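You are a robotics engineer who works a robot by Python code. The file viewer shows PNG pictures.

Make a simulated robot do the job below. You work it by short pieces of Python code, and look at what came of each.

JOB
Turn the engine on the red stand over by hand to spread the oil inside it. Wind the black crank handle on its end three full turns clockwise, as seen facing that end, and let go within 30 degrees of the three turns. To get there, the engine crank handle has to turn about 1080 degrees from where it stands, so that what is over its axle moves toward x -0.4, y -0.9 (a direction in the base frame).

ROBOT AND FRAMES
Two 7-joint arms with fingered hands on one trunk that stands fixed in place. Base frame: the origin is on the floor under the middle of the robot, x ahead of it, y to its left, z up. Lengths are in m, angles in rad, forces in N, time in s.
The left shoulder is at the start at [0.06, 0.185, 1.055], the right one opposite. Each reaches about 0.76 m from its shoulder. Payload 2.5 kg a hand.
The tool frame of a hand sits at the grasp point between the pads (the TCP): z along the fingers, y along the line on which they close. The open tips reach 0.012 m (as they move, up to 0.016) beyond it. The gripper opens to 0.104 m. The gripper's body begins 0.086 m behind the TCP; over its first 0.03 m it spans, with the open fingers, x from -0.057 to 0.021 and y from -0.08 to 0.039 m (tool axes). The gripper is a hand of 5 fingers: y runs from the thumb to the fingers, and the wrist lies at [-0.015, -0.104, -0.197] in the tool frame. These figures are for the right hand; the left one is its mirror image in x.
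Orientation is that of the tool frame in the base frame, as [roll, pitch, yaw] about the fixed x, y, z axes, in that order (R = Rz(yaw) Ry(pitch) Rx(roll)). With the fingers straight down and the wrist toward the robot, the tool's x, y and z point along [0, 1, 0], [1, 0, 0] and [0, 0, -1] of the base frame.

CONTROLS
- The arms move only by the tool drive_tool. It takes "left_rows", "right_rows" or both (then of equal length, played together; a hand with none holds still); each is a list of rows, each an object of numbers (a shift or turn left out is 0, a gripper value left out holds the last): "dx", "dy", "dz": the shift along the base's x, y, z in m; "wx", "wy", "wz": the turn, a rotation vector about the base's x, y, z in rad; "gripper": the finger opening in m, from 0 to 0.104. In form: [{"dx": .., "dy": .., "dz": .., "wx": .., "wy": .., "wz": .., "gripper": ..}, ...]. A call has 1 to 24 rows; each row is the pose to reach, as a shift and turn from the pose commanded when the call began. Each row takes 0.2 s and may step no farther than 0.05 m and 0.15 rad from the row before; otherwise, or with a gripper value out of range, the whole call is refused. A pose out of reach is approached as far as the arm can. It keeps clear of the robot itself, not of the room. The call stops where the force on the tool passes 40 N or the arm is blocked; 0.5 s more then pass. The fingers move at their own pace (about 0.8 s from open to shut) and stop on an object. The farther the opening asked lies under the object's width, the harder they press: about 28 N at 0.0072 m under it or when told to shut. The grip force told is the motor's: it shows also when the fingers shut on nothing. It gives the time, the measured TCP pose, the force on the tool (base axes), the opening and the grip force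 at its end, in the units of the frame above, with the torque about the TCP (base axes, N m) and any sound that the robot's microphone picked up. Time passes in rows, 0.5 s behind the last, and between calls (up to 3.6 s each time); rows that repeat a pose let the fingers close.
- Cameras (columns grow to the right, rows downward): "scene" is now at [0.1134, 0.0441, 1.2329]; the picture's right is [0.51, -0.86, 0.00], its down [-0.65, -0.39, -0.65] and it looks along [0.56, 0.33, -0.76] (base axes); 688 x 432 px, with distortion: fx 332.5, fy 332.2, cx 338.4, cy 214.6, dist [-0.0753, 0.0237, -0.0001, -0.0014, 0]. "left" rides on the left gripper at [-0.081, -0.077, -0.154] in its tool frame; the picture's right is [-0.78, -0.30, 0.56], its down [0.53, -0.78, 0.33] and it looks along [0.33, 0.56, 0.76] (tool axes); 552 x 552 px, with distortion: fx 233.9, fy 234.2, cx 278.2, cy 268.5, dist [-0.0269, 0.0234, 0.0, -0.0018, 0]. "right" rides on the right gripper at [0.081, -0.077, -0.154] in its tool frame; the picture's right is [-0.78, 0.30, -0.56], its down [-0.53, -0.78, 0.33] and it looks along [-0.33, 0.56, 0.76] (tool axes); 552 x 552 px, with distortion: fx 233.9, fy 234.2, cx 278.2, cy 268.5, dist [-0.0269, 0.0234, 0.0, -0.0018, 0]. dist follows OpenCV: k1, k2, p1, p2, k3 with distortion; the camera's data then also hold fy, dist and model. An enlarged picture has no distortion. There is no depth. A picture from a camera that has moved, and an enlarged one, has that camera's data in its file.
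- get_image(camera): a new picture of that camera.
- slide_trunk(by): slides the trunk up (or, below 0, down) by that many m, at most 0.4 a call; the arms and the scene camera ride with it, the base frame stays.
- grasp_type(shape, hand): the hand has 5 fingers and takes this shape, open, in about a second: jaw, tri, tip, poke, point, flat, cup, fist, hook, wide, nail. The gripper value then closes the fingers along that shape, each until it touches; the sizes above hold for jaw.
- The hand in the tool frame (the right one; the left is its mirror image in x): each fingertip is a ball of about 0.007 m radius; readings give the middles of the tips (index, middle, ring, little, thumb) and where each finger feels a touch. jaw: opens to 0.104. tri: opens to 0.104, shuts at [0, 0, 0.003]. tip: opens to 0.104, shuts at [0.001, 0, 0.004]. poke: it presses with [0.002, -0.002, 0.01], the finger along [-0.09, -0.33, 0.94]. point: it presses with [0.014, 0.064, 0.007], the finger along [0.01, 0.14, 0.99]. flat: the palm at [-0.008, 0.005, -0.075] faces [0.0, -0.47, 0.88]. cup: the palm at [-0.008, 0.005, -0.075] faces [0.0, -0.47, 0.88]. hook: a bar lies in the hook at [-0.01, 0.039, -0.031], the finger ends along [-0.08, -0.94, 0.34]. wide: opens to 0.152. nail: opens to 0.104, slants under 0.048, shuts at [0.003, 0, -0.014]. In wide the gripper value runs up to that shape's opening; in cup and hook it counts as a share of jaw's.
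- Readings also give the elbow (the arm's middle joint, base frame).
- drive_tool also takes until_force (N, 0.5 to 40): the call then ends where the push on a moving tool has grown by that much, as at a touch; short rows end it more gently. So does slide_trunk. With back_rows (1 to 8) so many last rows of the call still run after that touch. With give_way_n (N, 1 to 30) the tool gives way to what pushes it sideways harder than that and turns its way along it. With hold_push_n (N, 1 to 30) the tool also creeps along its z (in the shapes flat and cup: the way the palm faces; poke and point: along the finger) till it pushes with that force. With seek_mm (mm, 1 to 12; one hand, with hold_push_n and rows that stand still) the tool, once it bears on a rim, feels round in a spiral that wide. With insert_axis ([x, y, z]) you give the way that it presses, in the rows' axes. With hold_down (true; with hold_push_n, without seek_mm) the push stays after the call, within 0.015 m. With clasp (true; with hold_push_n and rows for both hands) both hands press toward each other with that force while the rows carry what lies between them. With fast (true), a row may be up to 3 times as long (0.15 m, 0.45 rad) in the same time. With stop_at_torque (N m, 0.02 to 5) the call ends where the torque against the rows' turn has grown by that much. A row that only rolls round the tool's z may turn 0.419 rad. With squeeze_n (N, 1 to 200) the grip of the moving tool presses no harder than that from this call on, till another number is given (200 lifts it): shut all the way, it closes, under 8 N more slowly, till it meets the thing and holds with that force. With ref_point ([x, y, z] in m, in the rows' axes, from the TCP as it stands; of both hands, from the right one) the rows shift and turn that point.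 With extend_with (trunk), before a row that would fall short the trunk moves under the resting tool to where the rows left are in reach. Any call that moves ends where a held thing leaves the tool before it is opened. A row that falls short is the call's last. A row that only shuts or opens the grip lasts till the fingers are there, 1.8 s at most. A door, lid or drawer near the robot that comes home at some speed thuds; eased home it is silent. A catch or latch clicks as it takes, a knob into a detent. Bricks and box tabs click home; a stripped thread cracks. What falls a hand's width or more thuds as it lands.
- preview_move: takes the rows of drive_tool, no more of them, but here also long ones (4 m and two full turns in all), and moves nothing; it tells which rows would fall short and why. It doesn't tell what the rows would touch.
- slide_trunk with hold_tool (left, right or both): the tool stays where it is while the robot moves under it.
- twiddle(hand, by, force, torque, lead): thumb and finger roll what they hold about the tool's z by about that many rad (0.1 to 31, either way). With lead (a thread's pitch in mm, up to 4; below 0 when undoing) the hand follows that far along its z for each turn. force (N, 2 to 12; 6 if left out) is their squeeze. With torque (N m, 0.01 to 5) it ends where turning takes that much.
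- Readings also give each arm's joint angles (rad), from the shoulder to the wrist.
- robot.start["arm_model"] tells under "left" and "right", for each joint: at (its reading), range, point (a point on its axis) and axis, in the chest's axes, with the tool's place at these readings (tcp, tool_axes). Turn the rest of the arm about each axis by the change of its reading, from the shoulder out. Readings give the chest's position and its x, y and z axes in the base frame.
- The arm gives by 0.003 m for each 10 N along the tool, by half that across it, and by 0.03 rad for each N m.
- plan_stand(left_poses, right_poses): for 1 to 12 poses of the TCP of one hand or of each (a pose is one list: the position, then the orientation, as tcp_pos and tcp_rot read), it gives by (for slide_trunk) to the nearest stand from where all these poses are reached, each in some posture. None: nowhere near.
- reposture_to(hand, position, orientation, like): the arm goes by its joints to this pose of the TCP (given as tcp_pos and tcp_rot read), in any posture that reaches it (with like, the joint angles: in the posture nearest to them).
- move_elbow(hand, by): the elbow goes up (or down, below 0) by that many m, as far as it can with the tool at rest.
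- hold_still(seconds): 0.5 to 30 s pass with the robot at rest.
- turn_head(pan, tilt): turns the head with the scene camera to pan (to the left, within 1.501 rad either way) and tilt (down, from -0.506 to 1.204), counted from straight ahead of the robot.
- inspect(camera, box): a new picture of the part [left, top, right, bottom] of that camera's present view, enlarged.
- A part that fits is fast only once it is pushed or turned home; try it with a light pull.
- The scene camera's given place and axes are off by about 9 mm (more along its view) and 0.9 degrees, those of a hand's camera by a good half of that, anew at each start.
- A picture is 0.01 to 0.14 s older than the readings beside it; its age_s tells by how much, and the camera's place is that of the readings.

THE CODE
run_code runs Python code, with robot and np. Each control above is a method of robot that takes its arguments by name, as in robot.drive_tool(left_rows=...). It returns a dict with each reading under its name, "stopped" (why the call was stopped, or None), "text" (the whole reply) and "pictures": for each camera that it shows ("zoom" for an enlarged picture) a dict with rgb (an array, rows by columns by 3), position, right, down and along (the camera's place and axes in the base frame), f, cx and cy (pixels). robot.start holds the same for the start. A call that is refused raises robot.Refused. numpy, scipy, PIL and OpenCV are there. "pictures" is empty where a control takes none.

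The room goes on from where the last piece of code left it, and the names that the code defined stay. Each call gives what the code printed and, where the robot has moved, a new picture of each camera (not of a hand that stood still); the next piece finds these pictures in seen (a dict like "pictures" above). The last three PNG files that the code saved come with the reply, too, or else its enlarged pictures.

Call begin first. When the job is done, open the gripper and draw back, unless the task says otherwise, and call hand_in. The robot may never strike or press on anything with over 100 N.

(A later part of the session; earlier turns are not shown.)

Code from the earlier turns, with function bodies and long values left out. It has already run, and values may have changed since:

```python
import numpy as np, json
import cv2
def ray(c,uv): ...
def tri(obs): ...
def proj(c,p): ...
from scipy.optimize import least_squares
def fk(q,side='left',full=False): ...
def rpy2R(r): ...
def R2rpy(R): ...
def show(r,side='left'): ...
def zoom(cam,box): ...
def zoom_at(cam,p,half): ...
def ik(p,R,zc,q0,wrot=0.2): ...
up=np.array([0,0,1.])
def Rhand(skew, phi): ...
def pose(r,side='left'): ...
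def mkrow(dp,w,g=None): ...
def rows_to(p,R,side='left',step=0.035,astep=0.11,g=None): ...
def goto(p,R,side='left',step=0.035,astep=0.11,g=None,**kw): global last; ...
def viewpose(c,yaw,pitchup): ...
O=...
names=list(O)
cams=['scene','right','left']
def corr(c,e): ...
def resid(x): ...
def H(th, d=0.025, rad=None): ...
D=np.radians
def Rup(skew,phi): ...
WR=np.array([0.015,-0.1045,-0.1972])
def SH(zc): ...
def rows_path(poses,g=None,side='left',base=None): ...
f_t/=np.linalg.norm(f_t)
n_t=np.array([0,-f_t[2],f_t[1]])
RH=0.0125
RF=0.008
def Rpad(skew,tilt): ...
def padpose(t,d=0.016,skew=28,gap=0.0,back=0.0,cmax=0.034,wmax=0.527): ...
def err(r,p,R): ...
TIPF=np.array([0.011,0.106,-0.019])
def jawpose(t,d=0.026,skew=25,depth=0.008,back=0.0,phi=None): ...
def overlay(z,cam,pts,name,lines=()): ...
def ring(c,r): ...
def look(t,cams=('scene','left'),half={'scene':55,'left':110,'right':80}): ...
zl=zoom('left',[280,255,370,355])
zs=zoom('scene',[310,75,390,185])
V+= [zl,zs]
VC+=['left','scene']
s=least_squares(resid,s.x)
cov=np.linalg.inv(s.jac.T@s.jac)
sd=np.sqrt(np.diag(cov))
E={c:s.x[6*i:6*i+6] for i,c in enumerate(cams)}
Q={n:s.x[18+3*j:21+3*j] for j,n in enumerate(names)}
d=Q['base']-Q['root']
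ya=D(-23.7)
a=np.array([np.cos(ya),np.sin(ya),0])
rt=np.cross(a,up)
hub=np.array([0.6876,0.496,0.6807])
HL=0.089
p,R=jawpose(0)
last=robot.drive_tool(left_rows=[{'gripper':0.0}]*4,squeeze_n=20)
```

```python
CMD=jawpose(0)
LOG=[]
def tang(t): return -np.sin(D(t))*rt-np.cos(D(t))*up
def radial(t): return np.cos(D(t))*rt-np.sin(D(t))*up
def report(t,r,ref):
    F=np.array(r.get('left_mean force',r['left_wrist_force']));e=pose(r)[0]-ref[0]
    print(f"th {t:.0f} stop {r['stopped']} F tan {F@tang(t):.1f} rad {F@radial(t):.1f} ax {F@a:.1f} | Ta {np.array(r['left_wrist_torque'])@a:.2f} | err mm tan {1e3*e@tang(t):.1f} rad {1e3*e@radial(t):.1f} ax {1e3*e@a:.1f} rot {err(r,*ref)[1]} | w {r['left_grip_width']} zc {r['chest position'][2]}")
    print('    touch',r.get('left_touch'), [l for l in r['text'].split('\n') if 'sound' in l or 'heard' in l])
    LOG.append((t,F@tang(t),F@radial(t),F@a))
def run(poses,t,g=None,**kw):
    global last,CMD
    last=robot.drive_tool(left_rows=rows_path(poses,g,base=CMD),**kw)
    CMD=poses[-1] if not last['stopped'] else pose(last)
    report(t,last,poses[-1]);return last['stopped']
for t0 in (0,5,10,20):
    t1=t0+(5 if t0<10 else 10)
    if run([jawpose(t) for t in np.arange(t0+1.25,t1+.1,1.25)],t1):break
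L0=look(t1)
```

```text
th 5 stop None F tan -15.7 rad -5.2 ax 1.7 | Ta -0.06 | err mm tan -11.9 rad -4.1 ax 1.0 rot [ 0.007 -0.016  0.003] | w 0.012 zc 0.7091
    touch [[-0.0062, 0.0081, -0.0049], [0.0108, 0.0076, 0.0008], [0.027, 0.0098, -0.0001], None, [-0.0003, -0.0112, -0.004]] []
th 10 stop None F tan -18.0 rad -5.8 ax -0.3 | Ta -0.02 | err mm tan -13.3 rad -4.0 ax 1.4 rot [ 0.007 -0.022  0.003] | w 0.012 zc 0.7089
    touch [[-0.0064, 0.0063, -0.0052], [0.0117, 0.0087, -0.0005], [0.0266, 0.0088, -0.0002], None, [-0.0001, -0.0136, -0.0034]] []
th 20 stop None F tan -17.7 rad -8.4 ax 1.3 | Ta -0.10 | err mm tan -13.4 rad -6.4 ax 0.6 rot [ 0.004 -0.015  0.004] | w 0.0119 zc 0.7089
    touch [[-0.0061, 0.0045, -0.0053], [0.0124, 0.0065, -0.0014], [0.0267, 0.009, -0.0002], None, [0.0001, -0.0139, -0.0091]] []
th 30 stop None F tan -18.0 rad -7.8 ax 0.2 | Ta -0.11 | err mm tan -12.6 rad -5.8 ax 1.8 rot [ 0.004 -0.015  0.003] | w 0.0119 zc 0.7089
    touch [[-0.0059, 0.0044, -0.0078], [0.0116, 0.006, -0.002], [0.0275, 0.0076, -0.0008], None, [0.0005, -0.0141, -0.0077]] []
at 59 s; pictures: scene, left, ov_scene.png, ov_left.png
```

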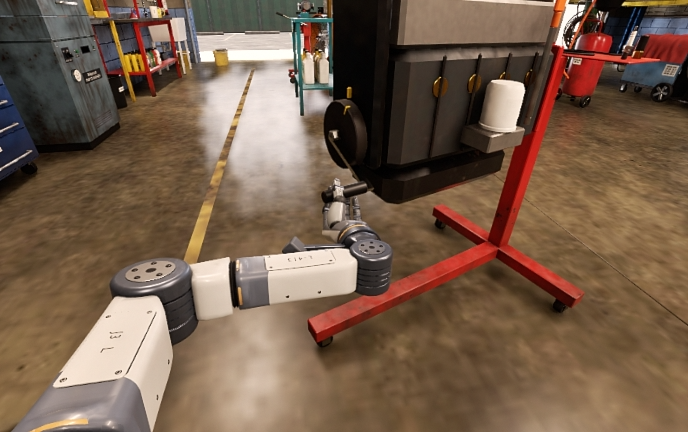

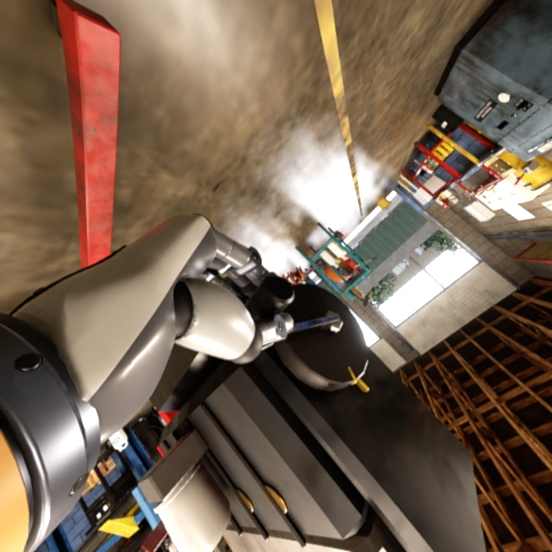

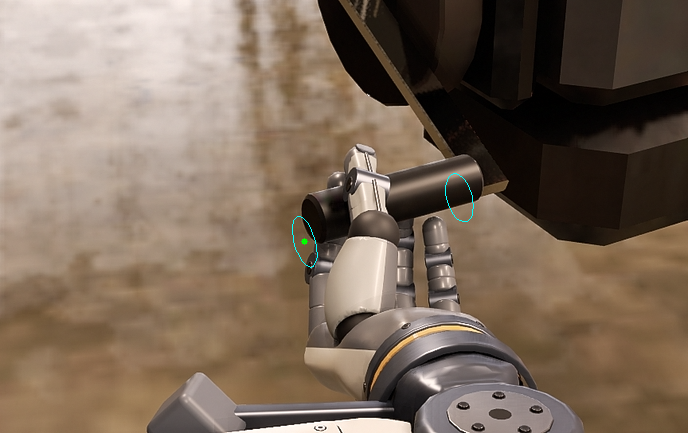

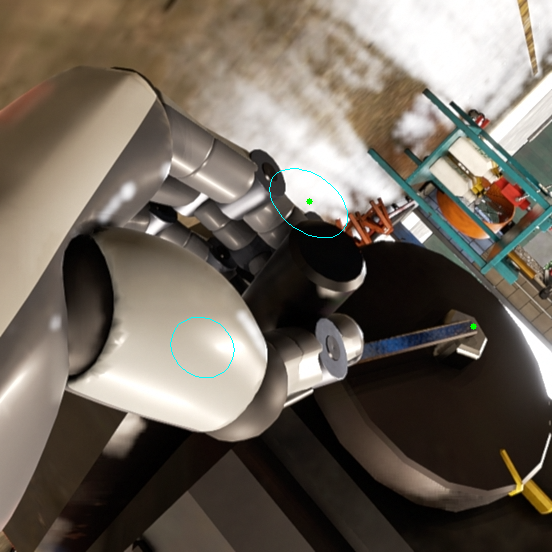

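```python
last=robot.drive_tool(left_rows=[{'gripper':0.0}]*2,squeeze_n=200);print(last['left_grasp_force'])
for t0 in range(30,90,10):
    t1=t0+10
    if run([jawpose(t) for t in np.arange(t0+2,t1+.1,2)],t1):break
    if abs(LOG[-1][1])>30 or abs(LOG[-1][2])>20:break
L0=look(t1-6)
```

```text
28.0
th 40 stop None F tan -17.5 rad -12.6 ax -0.5 | Ta -0.25 | err mm tan -12.3 rad -10.1 ax 1.7 rot [ 0.006 -0.014  0.001] | w 0.0112 zc 0.7089
    touch [[-0.0022, 0.0069, -0.0143], [0.0125, 0.0054, -0.0042], [0.0269, 0.0066, -0.0016], None, [0.0007, -0.0137, -0.0127]] []
th 50 stop None F tan -18.9 rad -11.0 ax -0.8 | Ta -0.19 | err mm tan -10.7 rad -9.9 ax 1.4 rot [ 0.007 -0.011  0.001] | w 0.0111 zc 0.7089
    touch [[-0.0013, 0.0074, -0.0155], [0.0122, 0.0033, -0.0042], [0.0281, 0.0073, -0.002], [0.0408, 0.0073, -0.0105], [-0.0011, -0.0151, -0.0192]] []
th 60 stop None F tan -18.0 rad -11.2 ax -1.3 | Ta -0.24 | err mm tan -8.0 rad -9.5 ax 3.0 rot [ 0.002 -0.005 -0.002] | w 0.0111 zc 0.7089
    touch [[-0.0018, 0.0079, -0.0181], None, [0.0281, 0.0066, -0.0035], [0.0422, 0.0072, -0.0099], [-0.0003, -0.0148, -0.0196]] []
th 70 stop None F tan -16.4 rad -17.3 ax -0.3 | Ta -0.54 | err mm tan -9.7 rad -12.0 ax 2.9 rot [-0.004 -0.001 -0.001] | w 0.0115 zc 0.709
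    touch [None, None, None, [0.0427, 0.0049, -0.0127], [0.0005, -0.017, -0.0247]] []
th 80 stop stopped in row 5 (left hand): the held thing left the tool; the commanded pose is now the measured one F tan -2.7 rad -11.7 ax -1.0 | Ta -0.44 | err mm tan -16.0 rad -20.4 ax 2.6 rot [-0.008 -0.001 -0.002] | w 0.0064 zc 0.7087
    touch [None, None, None, None, [0.0001, -0.0143, -0.0362]] []
at 67 s; pictures: scene, left, ov_scene.png, ov_left.png
```

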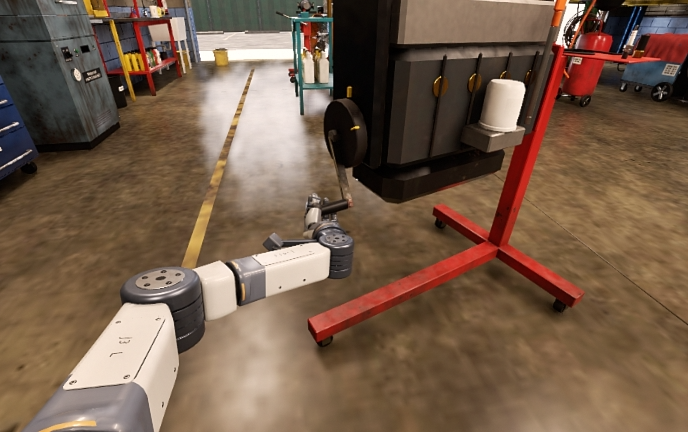

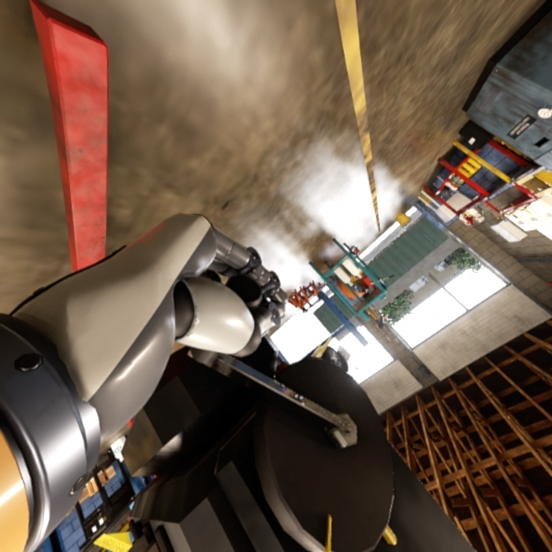

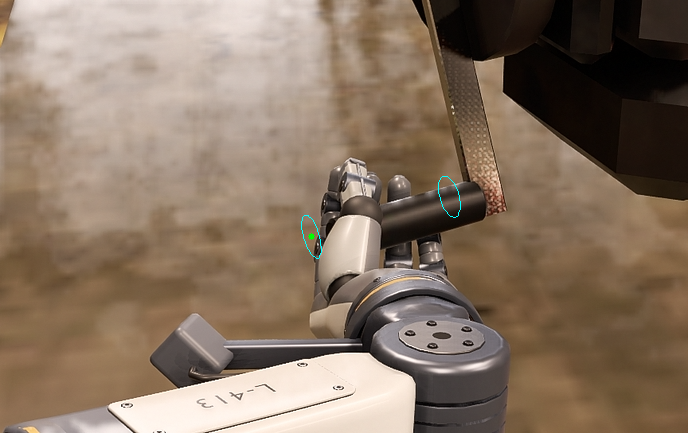

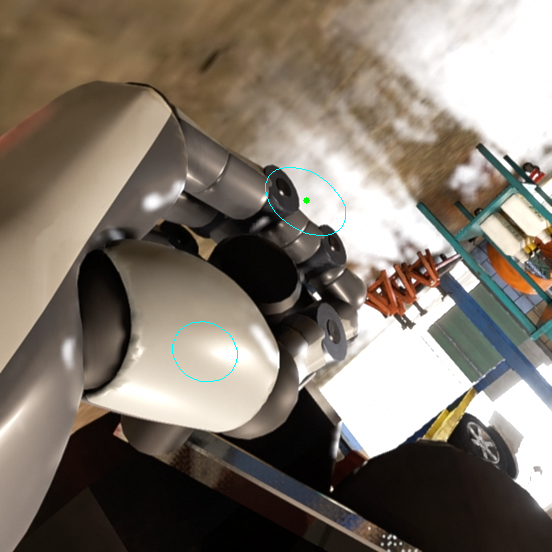

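```python
print(last['left_fingertips'])
last=robot.drive_tool(left_rows=[{'gripper':0.075}]*3);show(last)
p,R=pose(last)
goto(p-R[:,2]*0.08-a*0.03,R,step=0.012,until_force=10)
def markpt(t,r,dep=0.0237): return hub+a*dep+r*(np.cos(D(t))*up+np.sin(D(t))*rt)
print((Q['mark']-hub)@a,(Q['mark']-hub)@up)
def crank_angle(guess,span=60,save=True):
    z=zoom_at('scene',hub+rt*0.0-a*0.0,70);c=corr(z,E['scene'])
    im=z['rgb'].astype(float);r_,g_,b_=im[...,0],im[...,1],im[...,2]
    m=((r_>70)&(g_>0.6*r_)&(b_<0.42*g_)).astype(np.float32);m=cv2.GaussianBlur(m,(0,0),1.5)
    ts=np.arange(guess-span,guess+span,0.5);sc=[]
    for t in ts:
        uv=np.array([proj(c,markpt(t,r)) for r in np.linspace(0.058,0.070,7)]).round().astype(int)
        ok=(uv[:,0]>=0)&(uv[:,0]<m.shape[1])&(uv[:,1]>=0)&(uv[:,1]<m.shape[0])
        sc.append(m[uv[ok,1],uv[ok,0]].sum()/7)
    sc=np.array(sc);w=np.clip(sc-0.7*sc.max(),0,None)
    t=float((ts*w).sum()/w.sum()) if sc.max()>0.1 else guess
    print('mark angle',round(t,1),'score',round(float(sc.max()),2))
    return t
th=crank_angle(60)
L0=look(th)
```

```text
[[-0.0088, 0.0041, 0.0022], [0.0095, 0.006, 0.0], [0.0273, 0.0032, -0.0017], [0.0418, 0.0088, -0.0111], [-0.0007, -0.0019, -0.001]]
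t 69.4 stop None | pos [0.6236, 0.4903, 0.5633] rot [-1.164, 0.18, -0.816] F [0.1, -0.3, -0.8] T [-0.01, 0.0, 0.02] w 0.0724 0.0 q [1.105, 0.897, -1.299, 1.223, -0.07, -1.08, -1.663] chest [-0.0, -0.0005, 0.7071]
t 73.7 stop None | pos [0.5367, 0.4529, 0.5217] rot [-1.153, 0.179, -0.812] F [0.9, 0.3, 0.5] T [0.01, -0.02, -0.01] w 0.0724 0.0 q [0.902, 1.077, -1.33, 1.676, -0.18, -1.356, -1.477] chest [-0.0, -0.0005, 0.7071]
0.023683388093295624 0.05656957277451691
mark angle 62.7 score 0.82
at 74 s; pictures: scene, left, ov_scene.png, ov_left.png
```

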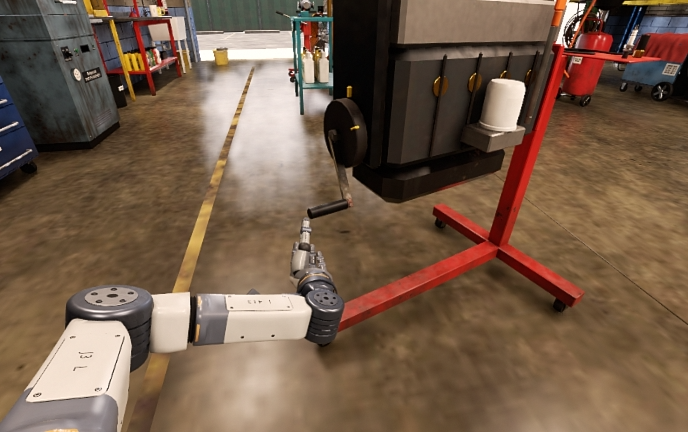

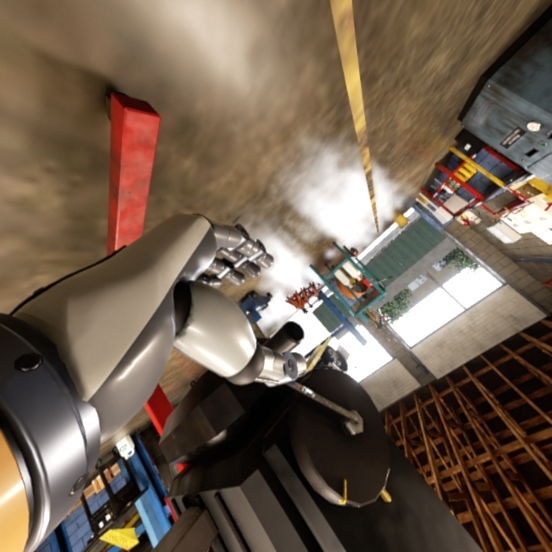

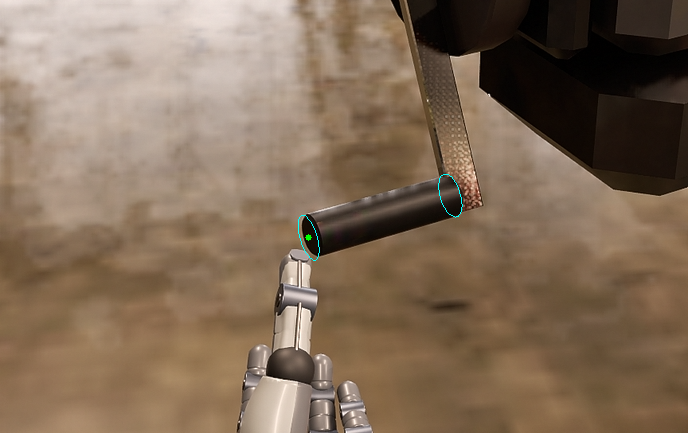

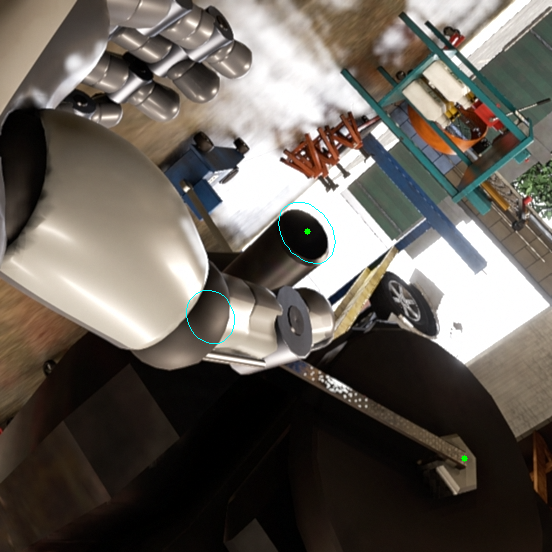

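```python
ZS=0.705
HANDPTS=np.array([[-0.0113,0.093,-0.0211],[0.0108,0.1066,-0.0194],[0.0329,0.0978,-0.024],[0.0546,0.0726,-0.0329],[-0.04,0.0565,-0.047],[0.058,0.02,-0.075],[0.058,-0.03,-0.11]])
def padpose(t,gap=0.0,back=0.0,out=0.0,cmax=0.04,wmax=0.527,skew=28):
    tilt=np.interp(t,[50,60,90,120,150,180,210,240,270,285,300],[-94,-88,-66,-44,-21,0,17,37,58,70,80])
    d=np.interp(abs(t-180),[0,40,80],[0.016,0.018,0.025])
    R=Rpad(D(skew),D(tilt))
    for c in np.arange(cmax,0.0,-0.0005):
        tip=H(D(t),d)-R@n_t*(RH+RF+gap)+R@f_t*c
        p=tip-R@TIPF
        if np.linalg.norm(p+R@WR-SH(ZS))<=wmax:break
    padpose.c=c
    return p-R@f_t*back-a*out,R
for t in range(60,291,15):
    p,R=padpose(t,gap=-0.014);w=p+R@WR;c1=padpose.c
    padpose(t,gap=0.012)
    print(t,p,np.linalg.norm(w-SH(ZS)).round(4),'c',round(c1,4),round(padpose.c,4),'depth',((p+HANDPTS@R.T-hub)@a).max().round(3),'misal',np.degrees(np.arccos(R@n_t@tang(t))).round())
pa,Ra=padpose(62.5,gap=0.025,out=0.09)
print(pa,((pa+HANDPTS@Ra.T-hub)@a).max())
print(robot.preview_move(left_rows=rows_path([(pa,Ra),padpose(62.5,gap=0.02)]+[padpose(t,gap=-0.014) for t in range(65,286,11)]))['text'])
```

```text
60 [0.5915 0.5387 0.6075] 0.528 c 0.0005 0.04 depth -0.041 misal 32.0
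75 [0.6187 0.5604 0.5762] 0.527 c 0.035 0.04 depth -0.025 misal 28.0
90 [0.6318 0.588  0.5821] 0.527 c 0.037 0.04 depth -0.024 misal 24.0
105 [0.64   0.6129 0.6006] 0.5269 c 0.0335 0.04 depth -0.027 misal 20.0
120 [0.6441 0.6334 0.6262] 0.5267 c 0.0295 0.04 depth -0.031 misal 16.0
135 [0.6457 0.647  0.6566] 0.5266 c 0.0265 0.0385 depth -0.035 misal 13.0
150 [0.6446 0.6522 0.6902] 0.5266 c 0.023 0.03 depth -0.038 misal 9.0
165 [0.6411 0.65   0.7247] 0.5267 c 0.0195 0.022 depth -0.041 misal 5.0
180 [0.6353 0.6406 0.7581] 0.5266 c 0.018 0.016 depth -0.042 misal 0.0
195 [0.6311 0.6268 0.7906] 0.5268 c 0.02 0.015 depth -0.04 misal 6.0
210 [0.6264 0.6071 0.8205] 0.5266 c 0.026 0.0175 depth -0.037 misal 13.0
225 [0.6195 0.5792 0.8444] 0.5266 c 0.0335 0.0205 depth -0.032 misal 18.0
240 [0.6103 0.5443 0.8609] 0.5245 c 0.04 0.0245 depth -0.026 misal 23.0
255 [0.5949 0.5026 0.8637] 0.5183 c 0.04 0.0265 depth -0.024 misal 28.0
270 [0.5778 0.4615 0.8554] 0.5137 c 0.04 0.027 depth -0.023 misal 32.0
285 [0.5608 0.4227 0.834 ] 0.5175 c 0.04 0.003 depth -0.023 misal 35.0
[0.5129 0.5375 0.5693] -0.11284120755567424
every row is in reach
left fingertips at the last pose, as now bent (base frame): [[0.588, 0.454, 0.857], [0.601, 0.445, 0.85], [0.612, 0.44, 0.84], [0.624, 0.441, 0.822], [0.532, 0.394, 0.818]]
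at 74 s; pictures: scene
```

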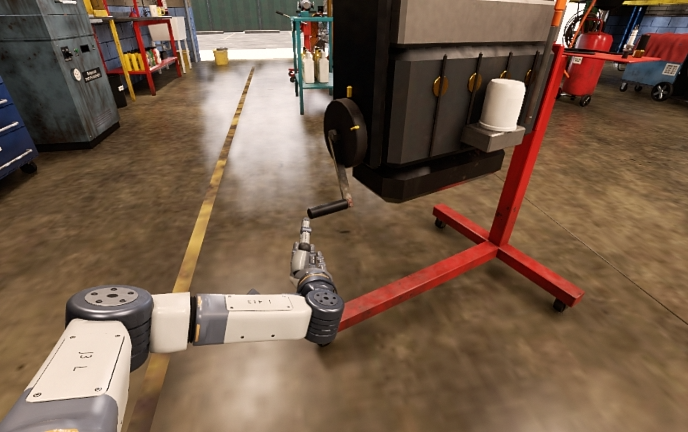

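```python
def padpose(t,gap=0.0,back=0.0,out=0.0,skew=28):
    tilt=np.interp(t,[50,60,75,90,120,150,180,210,240,270,285],[-86,-82,-74,-64,-43,-21,0,17,37,57,65])
    d=np.interp(abs(t-180),[0,40,80],[0.016,0.017,0.019])
    c=np.interp(t,[60,100,120,150,165,180,195,210,225,240],[0.034,0.034,0.030,0.023,0.020,0.018,0.020,0.025,0.031,0.034])
    R=Rpad(D(skew),D(tilt))
    tip=H(D(t),d)-R@n_t*(RH+RF+gap)+R@f_t*c
    return tip-R@TIPF-R@f_t*back-a*out,R
for t in list(range(60,271,15))+[280]:
    p,R=padpose(t,gap=-0.014);p2,_=padpose(t,gap=0.006)
    print(t,np.linalg.norm(p+R@WR-SH(ZS)).round(4),np.linalg.norm(p2+R@WR-SH(ZS)).round(4),'depth',((p+HANDPTS@R.T-hub)@a).max().round(3),'misal',np.degrees(np.arccos(R@n_t@tang(t))).round())
p,R=pose(last);goto(p-a*0.05,R)
last=robot.grasp_type(shape='flat',hand='left')
goto(*padpose(th,gap=0.025,out=0.10))
goto(*padpose(th,gap=0.02),step=0.02,until_force=6)
print(err(last,*padpose(th,gap=0.02)),last['left_fingertips'])
L0=look(th)
```

```text
60 0.5102 0.4934 depth -0.032 misal 38.0
75 0.514 0.4974 depth -0.032 misal 31.0
90 0.5164 0.5009 depth -0.032 misal 26.0
105 0.5199 0.5062 depth -0.032 misal 22.0
120 0.5231 0.5119 depth -0.035 misal 17.0
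135 0.525 0.5167 depth -0.037 misal 13.0
150 0.5263 0.5212 depth -0.039 misal 9.0
165 0.527 0.5251 depth -0.041 misal 5.0
180 0.5266 0.528 depth -0.042 misal 0.0
195 0.5266 0.5304 depth -0.041 misal 6.0
210 0.5253 0.5313 depth -0.038 misal 13.0
225 0.5236 0.5323 depth -0.035 misal 18.0
240 0.5178 0.5291 depth -0.033 misal 23.0
255 0.5099 0.5235 depth -0.032 misal 28.0
270 0.5042 0.5196 depth -0.032 misal 33.0
280 0.4985 0.5146 depth -0.032 misal 38.0
t 74.5 stop None | pos [0.491, 0.4757, 0.5221] rot [-1.159, 0.179, -0.816] F [0.0, -0.3, 0.1] T [0.01, 0.0, 0.02] w 0.0724 0.1 q [0.824, 1.251, -1.337, 1.843, -0.202, -1.36, -1.393] chest [-0.0, -0.0005, 0.7071]
t 78.1 stop None | pos [0.4975, 0.5408, 0.5768] rot [-2.101, -0.483, -0.509] F [-0.1, -0.4, -1.1] T [0.0, 0.0, -0.02] w 0.0001 0.0 q [1.166, 1.398, -0.929, 1.405, 1.342, -1.197, -2.0] chest [-0.0, -0.0005, 0.7071]
t 82.4 stop None | pos [0.5871, 0.5081, 0.578] rot [-2.1, -0.481, -0.496] F [-0.1, -0.1, -0.5] T [-0.02, 0.0, 0.01] w 0.0001 0.1 q [1.365, 1.016, -0.998, 1.03, 1.155, -1.244, -2.026] chest [-0.0, -0.0005, 0.7071]
(array([-0.001 ,  0.0012, -0.0006]), array([0.   , 0.001, 0.005])) [[-0.0118, 0.0963, -0.025], [0.0105, 0.1057, -0.019], [0.0333, 0.0969, -0.0243], [0.0539, 0.0742, -0.0335], [-0.0405, 0.0563, -0.0464]]
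at 82 s; pictures: scene, left, ov_scene.png, ov_left.png
```

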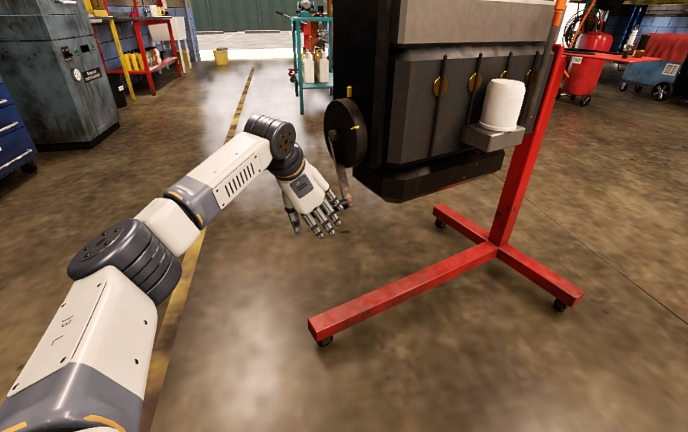

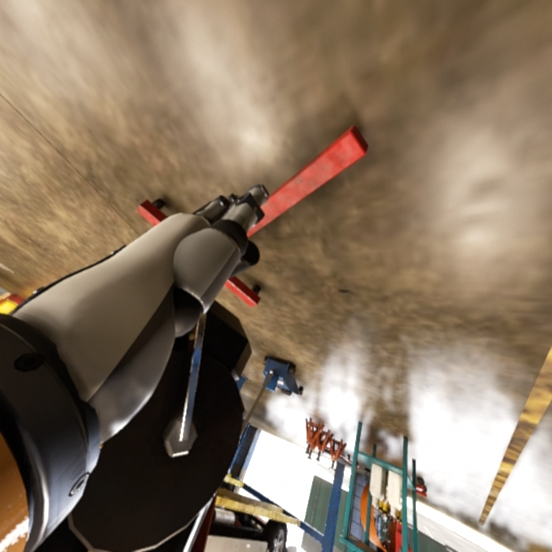

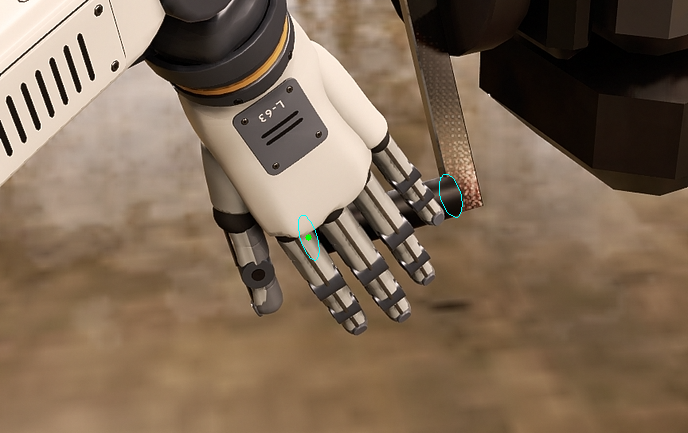

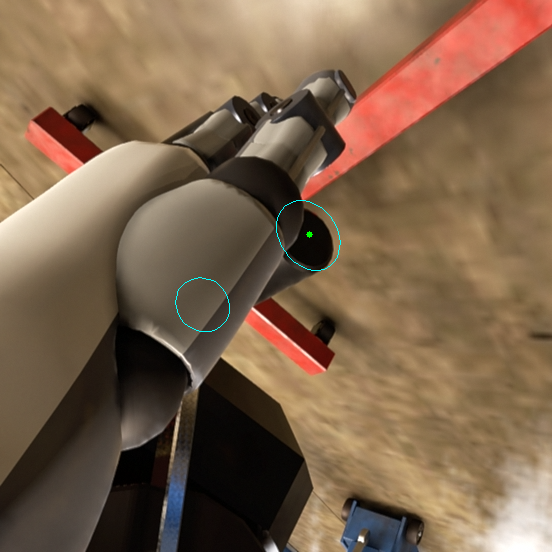

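```python
CMD=padpose(th,gap=0.02)
run([padpose(th,gap=g) for g in np.linspace(0.017,0.0,6)],th)
run([padpose(th,gap=g) for g in np.linspace(-0.002,-0.014,6)],th);print(last['left_fingertips'])
for t0,t1 in [(62.5,70),(70,80),(80,90),(90,100)]:
    if run([padpose(t,gap=-0.014) for t in np.linspace(t0,t1,6)[1:]],t1):break
    print(last['left_fingertips'])
    if abs(LOG[-1][1])>30 or abs(LOG[-1][2])>25:break
th=crank_angle(t1)
L0=look(th)
```

```text
th 63 stop None F tan 0.1 rad 0.4 ax 0.2 | Ta 0.01 | err mm tan 0.7 rad -0.8 ax -2.8 rot [0.001 0.    0.001] | w 0.0001 zc 0.7071
    touch None []
th 63 stop None F tan -8.4 rad 7.0 ax -2.5 | Ta -0.29 | err mm tan -4.0 rad 4.4 ax -0.5 rot [-0.007  0.01  -0.015] | w 0.0958 zc 0.7071
    touch [[-0.0068, 0.0773, -0.0405], [0.0101, 0.0794, -0.04], [0.0313, 0.0859, -0.0351], None, None] []
[[-0.0124, 0.0955, -0.0254], [0.0105, 0.1072, -0.0214], [0.0327, 0.1024, -0.0296], [0.0542, 0.0745, -0.0338], [-0.0405, 0.0563, -0.0464]]
th 70 stop None F tan -18.9 rad 11.4 ax -3.1 | Ta -0.57 | err mm tan -10.3 rad 5.0 ax 2.6 rot [-0.028  0.027 -0.04 ] | w 0.0958 zc 0.707
    touch [[-0.0069, 0.0757, -0.0405], [0.0104, 0.0781, -0.0398], [0.0331, 0.0883, -0.0294], None, None] []
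[[-0.0109, 0.0952, -0.0241], [0.0109, 0.1073, -0.0202], [0.0333, 0.0984, -0.025], [0.0542, 0.0745, -0.0338], [-0.0405, 0.0563, -0.0464]]
th 80 stop None F tan -19.0 rad 11.0 ax -1.7 | Ta -0.57 | err mm tan -7.4 rad 6.8 ax 3.5 rot [-0.021  0.025 -0.039] | w 0.0 zc 0.7071
    touch [[-0.0067, 0.0751, -0.0381], [0.0109, 0.0775, -0.0388], [0.0319, 0.0846, -0.0328], None, None] []
[[-0.0113, 0.0984, -0.0264], [0.0111, 0.1035, -0.0181], [0.0328, 0.0979, -0.0235], [0.0542, 0.0745, -0.0338], [-0.0405, 0.0563, -0.0464]]
th 90 stop None F tan -19.4 rad 10.2 ax 0.2 | Ta -0.42 | err mm tan -8.8 rad 6.3 ax 4.1 rot [-0.021  0.028 -0.032] | w 0.0 zc 0.707
    touch [[-0.0057, 0.0746, -0.0401], [0.0098, 0.0768, -0.0406], [0.0322, 0.0843, -0.0331], None, None] []
[[-0.0119, 0.0959, -0.026], [0.0102, 0.1076, -0.021], [0.0321, 0.0984, -0.0239], [0.0549, 0.0747, -0.0349], [-0.0405, 0.0563, -0.0464]]
th 100 stop None F tan -19.8 rad 10.0 ax 2.6 | Ta -0.35 | err mm tan -10.4 rad 6.8 ax 2.4 rot [-0.016  0.033 -0.027] | w 0.096 zc 0.7071
    touch [None, [0.0108, 0.0762, -0.0407], [0.0323, 0.0832, -0.0333], None, None] []
[[-0.0123, 0.0952, -0.0249], [0.0105, 0.1038, -0.0183], [0.0325, 0.0984, -0.0241], [0.0553, 0.0744, -0.0334], [-0.0405, 0.0563, -0.0464]]
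mark angle 99.4 score 0.59
at 92 s; pictures: scene, left, ov_scene.png, ov_left.png
```

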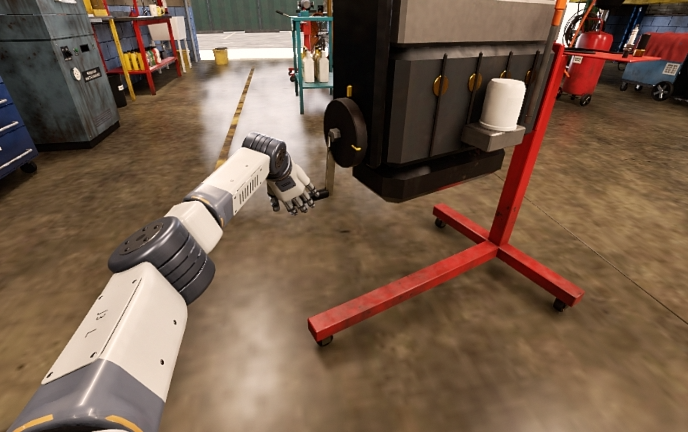

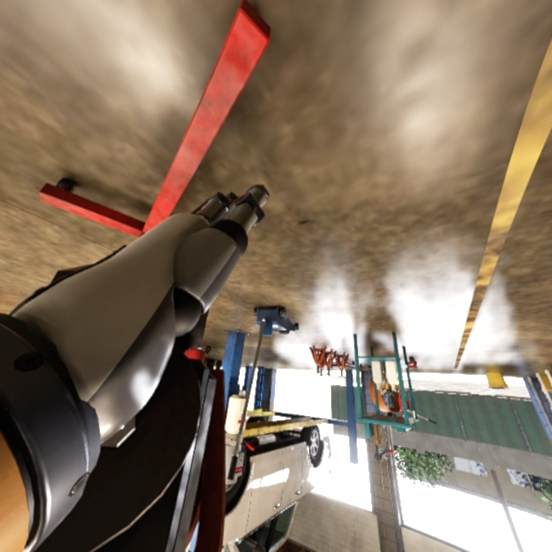

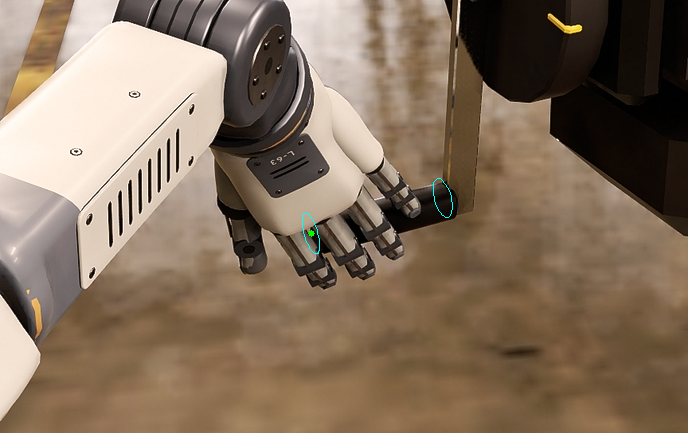

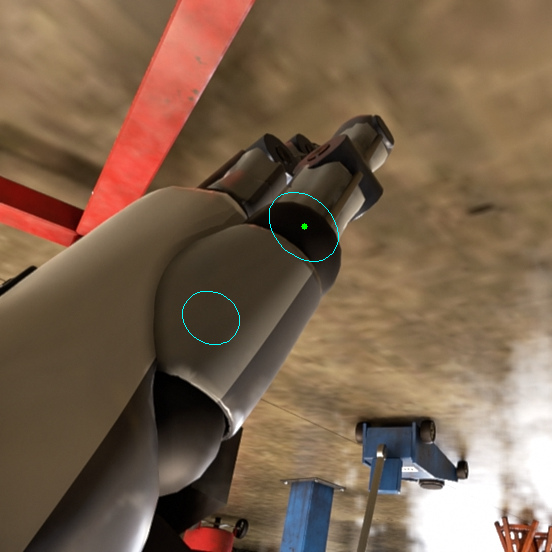

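```python
def along_finger(r):
    out=[]
    for tch,tip in zip(r.get('left_touch') or [None]*5,r['left_fingertips']):
        out.append(None if tch is None else round(float((np.array(tip)-tch)@f_t),3))
    return out
def padrun(t0,t1,step=10,n=5):
    ts=np.linspace(t0,t1,int(np.ceil((t1-t0)/step-1e-6))+1)
    for u,v in zip(ts[:-1],ts[1:]):
        if run([padpose(t,gap=-0.014) for t in np.linspace(u,v,n+1)[1:]],v):return v,False
        af=along_finger(last);print('    from tips',af,'q',last['left_joint angles'])
        if abs(LOG[-1][1])>32 or abs(LOG[-1][2])>28 or all(x is None for x in af):return v,False
    return t1,True
t,ok=padrun(100,160)
th=crank_angle(t)
L0=look(th,cams=('scene',))
```

```text
th 110 stop None F tan -20.7 rad 9.3 ax 4.3 | Ta -0.30 | err mm tan -12.1 rad 8.0 ax 4.1 rot [-0.018  0.029 -0.02 ] | w 0.096 zc 0.7082
    touch [None, [0.0114, 0.0771, -0.0419], [0.0336, 0.0834, -0.034], None, None] []
    from tips [None, 0.036, 0.018, None, None] q [1.377, 0.874, -1.058, 0.599, 0.894, -0.723, -2.337]
th 120 stop None F tan -23.0 rad 12.8 ax 7.0 | Ta -0.06 | err mm tan -12.7 rad 9.3 ax 3.9 rot [-0.008  0.029 -0.008] | w 0.096 zc 0.7081
    touch [None, [0.011, 0.0777, -0.0396], [0.0329, 0.0863, -0.0331], None, None] []
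    from tips [None, 0.035, 0.014, None, None] q [1.379, 0.857, -1.087, 0.553, 0.784, -0.606, -2.297]
th 130 stop None F tan -21.9 rad 10.9 ax 6.8 | Ta -0.08 | err mm tan -13.0 rad 9.9 ax 4.8 rot [-0.01   0.03  -0.008] | w 0.096 zc 0.7081
    touch [None, [0.0103, 0.0775, -0.0394], [0.031, 0.0872, -0.0311], None, None] []
    from tips [None, 0.035, 0.012, None, None] q [1.382, 0.841, -1.108, 0.501, 0.677, -0.485, -2.262]
th 140 stop None F tan -23.0 rad 10.9 ax 7.2 | Ta -0.10 | err mm tan -14.4 rad 8.5 ax 3.6 rot [-0.008  0.027 -0.004] | w 0.096 zc 0.7081
    touch [None, [0.0111, 0.0798, -0.0379], [0.0322, 0.0899, -0.0303], None, None] []
    from tips [None, 0.031, 0.01, None, None] q [1.386, 0.827, -1.126, 0.452, 0.49, -0.375, -2.143]
th 150 stop None F tan -21.4 rad 9.5 ax 6.5 | Ta -0.17 | err mm tan -15.4 rad 8.0 ax 2.4 rot [-0.006  0.036 -0.007] | w 0.096 zc 0.7082
    touch [None, [0.0103, 0.0826, -0.0351], [0.0323, 0.0924, -0.0254], None, None] []
    from tips [None, 0.028, 0.004, None, None] q [1.368, 0.834, -1.103, 0.457, 0.204, -0.307, -1.948]
th 160 stop None F tan -22.5 rad 7.5 ax 4.8 | Ta -0.15 | err mm tan -16.6 rad 6.8 ax 2.0 rot [-0.005  0.031 -0.002] | w 0.096 zc 0.7084
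    touch [None, [0.0093, 0.0826, -0.0345], [0.032, 0.093, -0.0248], None, None] []
    from tips [None, 0.028, 0.004, None, None] q [1.349, 0.805, -0.986, 0.401, -0.244, -0.23, -1.676]
mark angle 157.7 score 0.55
at 101 s; pictures: scene, left, ov_scene.png
```

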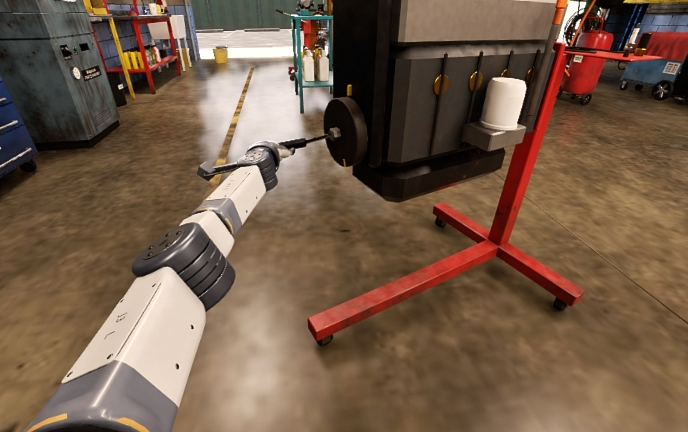

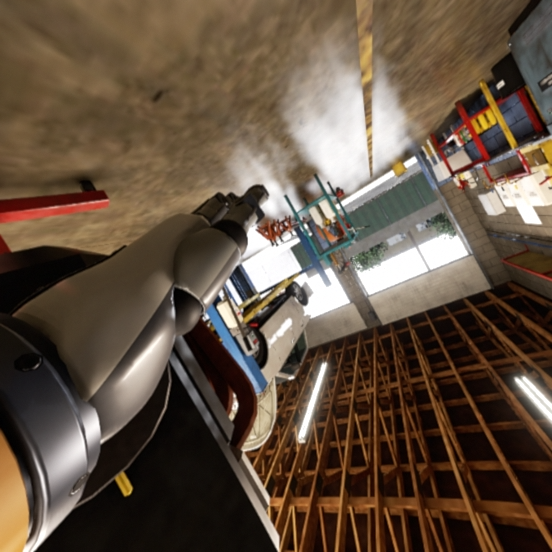

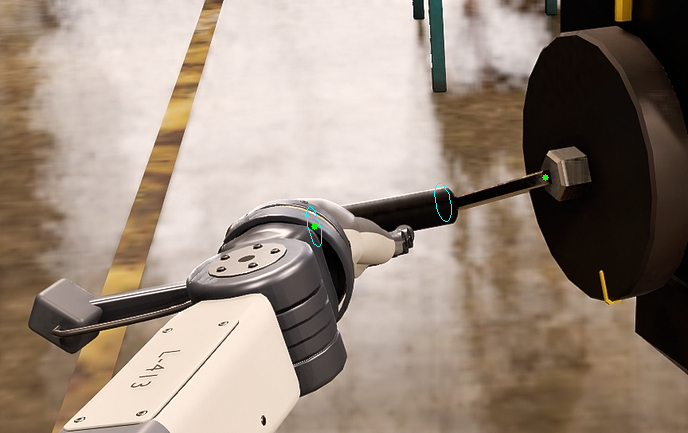

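```python
t,ok=padrun(160,220)
th=crank_angle(t)
L0=look(th,cams=('scene',))
```

```text
th 170 stop None F tan -23.7 rad 8.8 ax 5.1 | Ta -0.15 | err mm tan -18.4 rad 5.7 ax 2.3 rot [-0.004  0.037  0.001] | w 0.096 zc 0.7083
    touch [None, [0.0102, 0.0847, -0.0324], [0.0332, 0.0942, -0.0243], None, None] []
    from tips [None, 0.025, 0.003, None, None] q [1.321, 0.787, -0.834, 0.386, -0.785, -0.202, -1.34]
th 180 stop None F tan -23.1 rad 7.9 ax 5.1 | Ta -0.13 | err mm tan -19.8 rad 4.1 ax 1.7 rot [-0.003  0.039  0.006] | w 0.096 zc 0.7084
    touch [None, [0.0095, 0.0874, -0.0299], [0.0322, 0.0947, -0.0232], None, None] []
    from tips [None, 0.021, 0.002, None, None] q [1.307, 0.799, -0.836, 0.405, -1.229, -0.244, -0.956]
th 190 stop None F tan -21.8 rad 0.3 ax 0.2 | Ta -0.49 | err mm tan -19.9 rad 4.2 ax -0.6 rot [-0.013  0.053  0.003] | w 0.096 zc 0.7084
    touch [None, [0.0101, 0.0877, -0.0307], [0.0323, 0.0947, -0.0217], None, None] []
    from tips [None, 0.021, 0.001, None, None] q [1.337, 0.808, -0.897, 0.401, -1.403, -0.278, -0.792]
th 200 stop None F tan -22.0 rad -0.1 ax -0.7 | Ta -0.48 | err mm tan -18.6 rad 0.2 ax -2.5 rot [-0.009  0.055  0.011] | w 0.096 zc 0.7084
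    touch [None, [0.0105, 0.0884, -0.0298], [0.0317, 0.0958, -0.0213], None, None] []
    from tips [None, 0.02, 0.0, None, None] q [1.34, 0.827, -0.941, 0.44, -1.491, -0.346, -0.724]
th 210 stop None F tan -21.5 rad -6.9 ax -4.0 | Ta -0.83 | err mm tan -23.4 rad 0.5 ax 0.8 rot [-0.02   0.071  0.019] | w 0.096 zc 0.7084
    touch [None, [0.01, 0.0856, -0.0332], [0.0317, 0.0953, -0.0235], None, None] []
    from tips [None, 0.024, 0.001, None, None] q [1.354, 0.833, -0.976, 0.454, -1.56, -0.394, -0.689]
th 220 stop None F tan -19.9 rad -7.9 ax -5.4 | Ta -0.73 | err mm tan -23.9 rad -2.2 ax -1.5 rot [-0.022  0.07   0.027] | w 0.096 zc 0.7084
    touch [None, [0.0094, 0.0846, -0.0331], [0.0326, 0.0924, -0.0227], None, None] []
    from tips [None, 0.024, 0.004, None, None] q [1.354, 0.846, -1.023, 0.48, -1.639, -0.487, -0.639]
mark angle 213.4 score 0.65
at 110 s; pictures: scene, left, ov_scene.png
```

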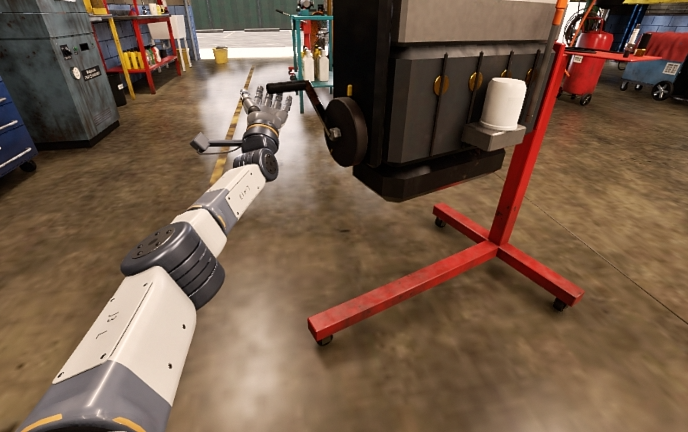

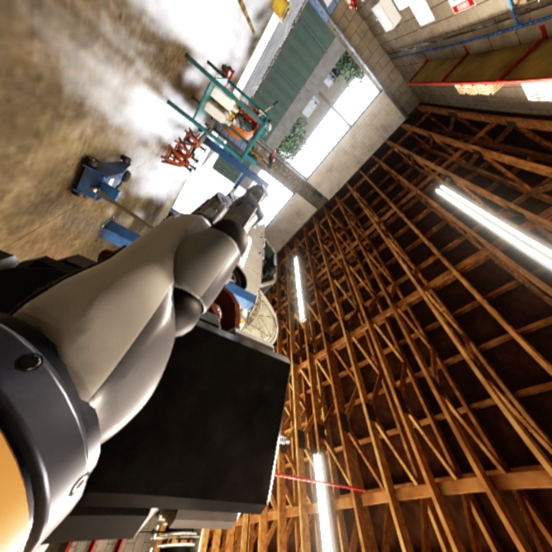

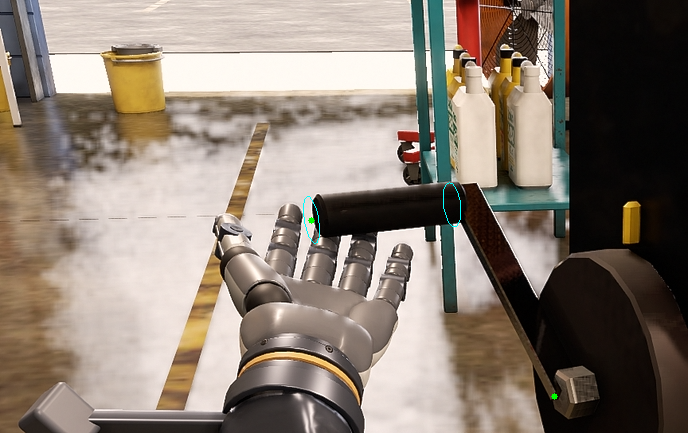

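```python
def padpose(t,gap=0.0,back=0.0,out=0.0,skew=28):
    tilt=np.interp(t,[50,60,75,90,120,150,180,210,240,270,285,295],[-86,-82,-74,-64,-43,-21,0,18,40,61,70,76])
    d=np.interp(t,[60,120,150,180,220,240],[0.019,0.018,0.018,0.018,0.019,0.023])
    c=np.interp(t,[60,100,120,150,165,180,195,210,225,240],[0.034,0.034,0.030,0.022,0.019,0.0175,0.0195,0.024,0.030,0.034])
    R=Rpad(D(skew),D(tilt))
    tip=H(D(t),d)-R@n_t*(RH+RF+gap)+R@f_t*c
    return tip-R@TIPF-R@f_t*back-a*out,R
print([np.linalg.norm(padpose(t,gap=-0.014)[0]+padpose(t)[1]@WR-SH(ZS)).round(4) for t in range(60,296,15)])
t,ok=padrun(220,290)
th=crank_angle(t-7)
L0=look(th,cams=('scene',))
```

```text
[np.float64(0.5102), np.float64(0.5139), np.float64(0.5161), np.float64(0.5196), np.float64(0.5231), np.float64(0.5249), np.float64(0.5259), np.float64(0.5268), np.float64(0.5271), np.float64(0.5275), np.float64(0.5265), np.float64(0.5275), np.float64(0.527), np.float64(0.5213), np.float64(0.5181), np.float64(0.5142)]
th 230 stop None F tan -20.9 rad -8.1 ax -7.0 | Ta -0.80 | err mm tan -23.3 rad -3.0 ax -4.3 rot [-0.024  0.063  0.039] | w 0.096 zc 0.7083
    touch [None, [0.0094, 0.0813, -0.0362], [0.0323, 0.0919, -0.0237], None, None] []
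    from tips [None, 0.03, 0.004, None, None] q [1.368, 0.82, -1.105, 0.419, -1.766, -0.642, -0.539]
th 240 stop None F tan -20.0 rad -9.5 ax -7.6 | Ta -0.76 | err mm tan -23.9 rad -3.9 ax -5.0 rot [-0.019  0.055  0.049] | w 0.096 zc 0.7084
    touch [None, [0.0099, 0.0807, -0.0383], [0.0323, 0.09, -0.0261], None, None] []
    from tips [None, 0.03, 0.007, None, None] q [1.374, 0.798, -1.147, 0.38, -1.838, -0.764, -0.518]
th 250 stop None F tan -21.4 rad -5.5 ax -2.7 | Ta -0.23 | err mm tan -18.1 rad -5.7 ax -7.0 rot [-0.013  0.035  0.042] | w 0.096 zc 0.7084
    touch [None, [0.0113, 0.081, -0.0374], [0.0325, 0.0888, -0.0267], None, None] []
    from tips [None, 0.03, 0.008, None, None] q [1.326, 0.846, -1.145, 0.494, -1.855, -0.88, -0.583]
th 260 stop None F tan -20.5 rad -4.9 ax -3.7 | Ta -0.15 | err mm tan -14.4 rad -5.6 ax -6.4 rot [-0.013  0.025  0.047] | w 0.096 zc 0.7079
    touch [None, [0.0097, 0.0803, -0.0369], [0.0323, 0.0895, -0.027], None, None] []
    from tips [None, 0.03, 0.007, None, None] q [1.297, 0.864, -1.154, 0.548, -1.888, -0.984, -0.635]
th 270 stop None F tan -19.4 rad -5.8 ax -3.9 | Ta -0.13 | err mm tan -14.8 rad -5.4 ax -6.2 rot [-0.018  0.016  0.054] | w 0.096 zc 0.7079
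    touch [None, [0.0101, 0.0811, -0.0358], [0.0325, 0.0887, -0.0278], None, None] []
    from tips [None, 0.029, 0.01, None, None] q [1.272, 0.866, -1.166, 0.567, -1.932, -1.093, -0.679]
th 280 stop None F tan -19.7 rad -5.8 ax -3.9 | Ta -0.09 | err mm tan -14.5 rad -6.0 ax -6.7 rot [-0.018  0.008  0.055] | w 0.096 zc 0.7079
    touch [None, [0.0098, 0.0797, -0.0383], [0.0333, 0.0878, -0.0283], None, None] []
    from tips [None, 0.032, 0.011, None, None] q [1.239, 0.887, -1.176, 0.62, -1.967, -1.18, -0.737]
th 290 stop None F tan -19.5 rad -8.3 ax -4.0 | Ta -0.17 | err mm tan -13.0 rad -7.3 ax -5.9 rot [-0.017  0.007  0.053] | w 0.096 zc 0.7079
    touch [None, [0.0099, 0.0801, -0.038], [0.0329, 0.0882, -0.0274], None, None] []
    from tips [None, 0.033, 0.009, None, None] q [1.21, 0.892, -1.192, 0.641, -2.012, -1.271, -0.778]
mark angle 287.5 score 0.46
at 120 s; pictures: scene, left, ov_scene.png
```

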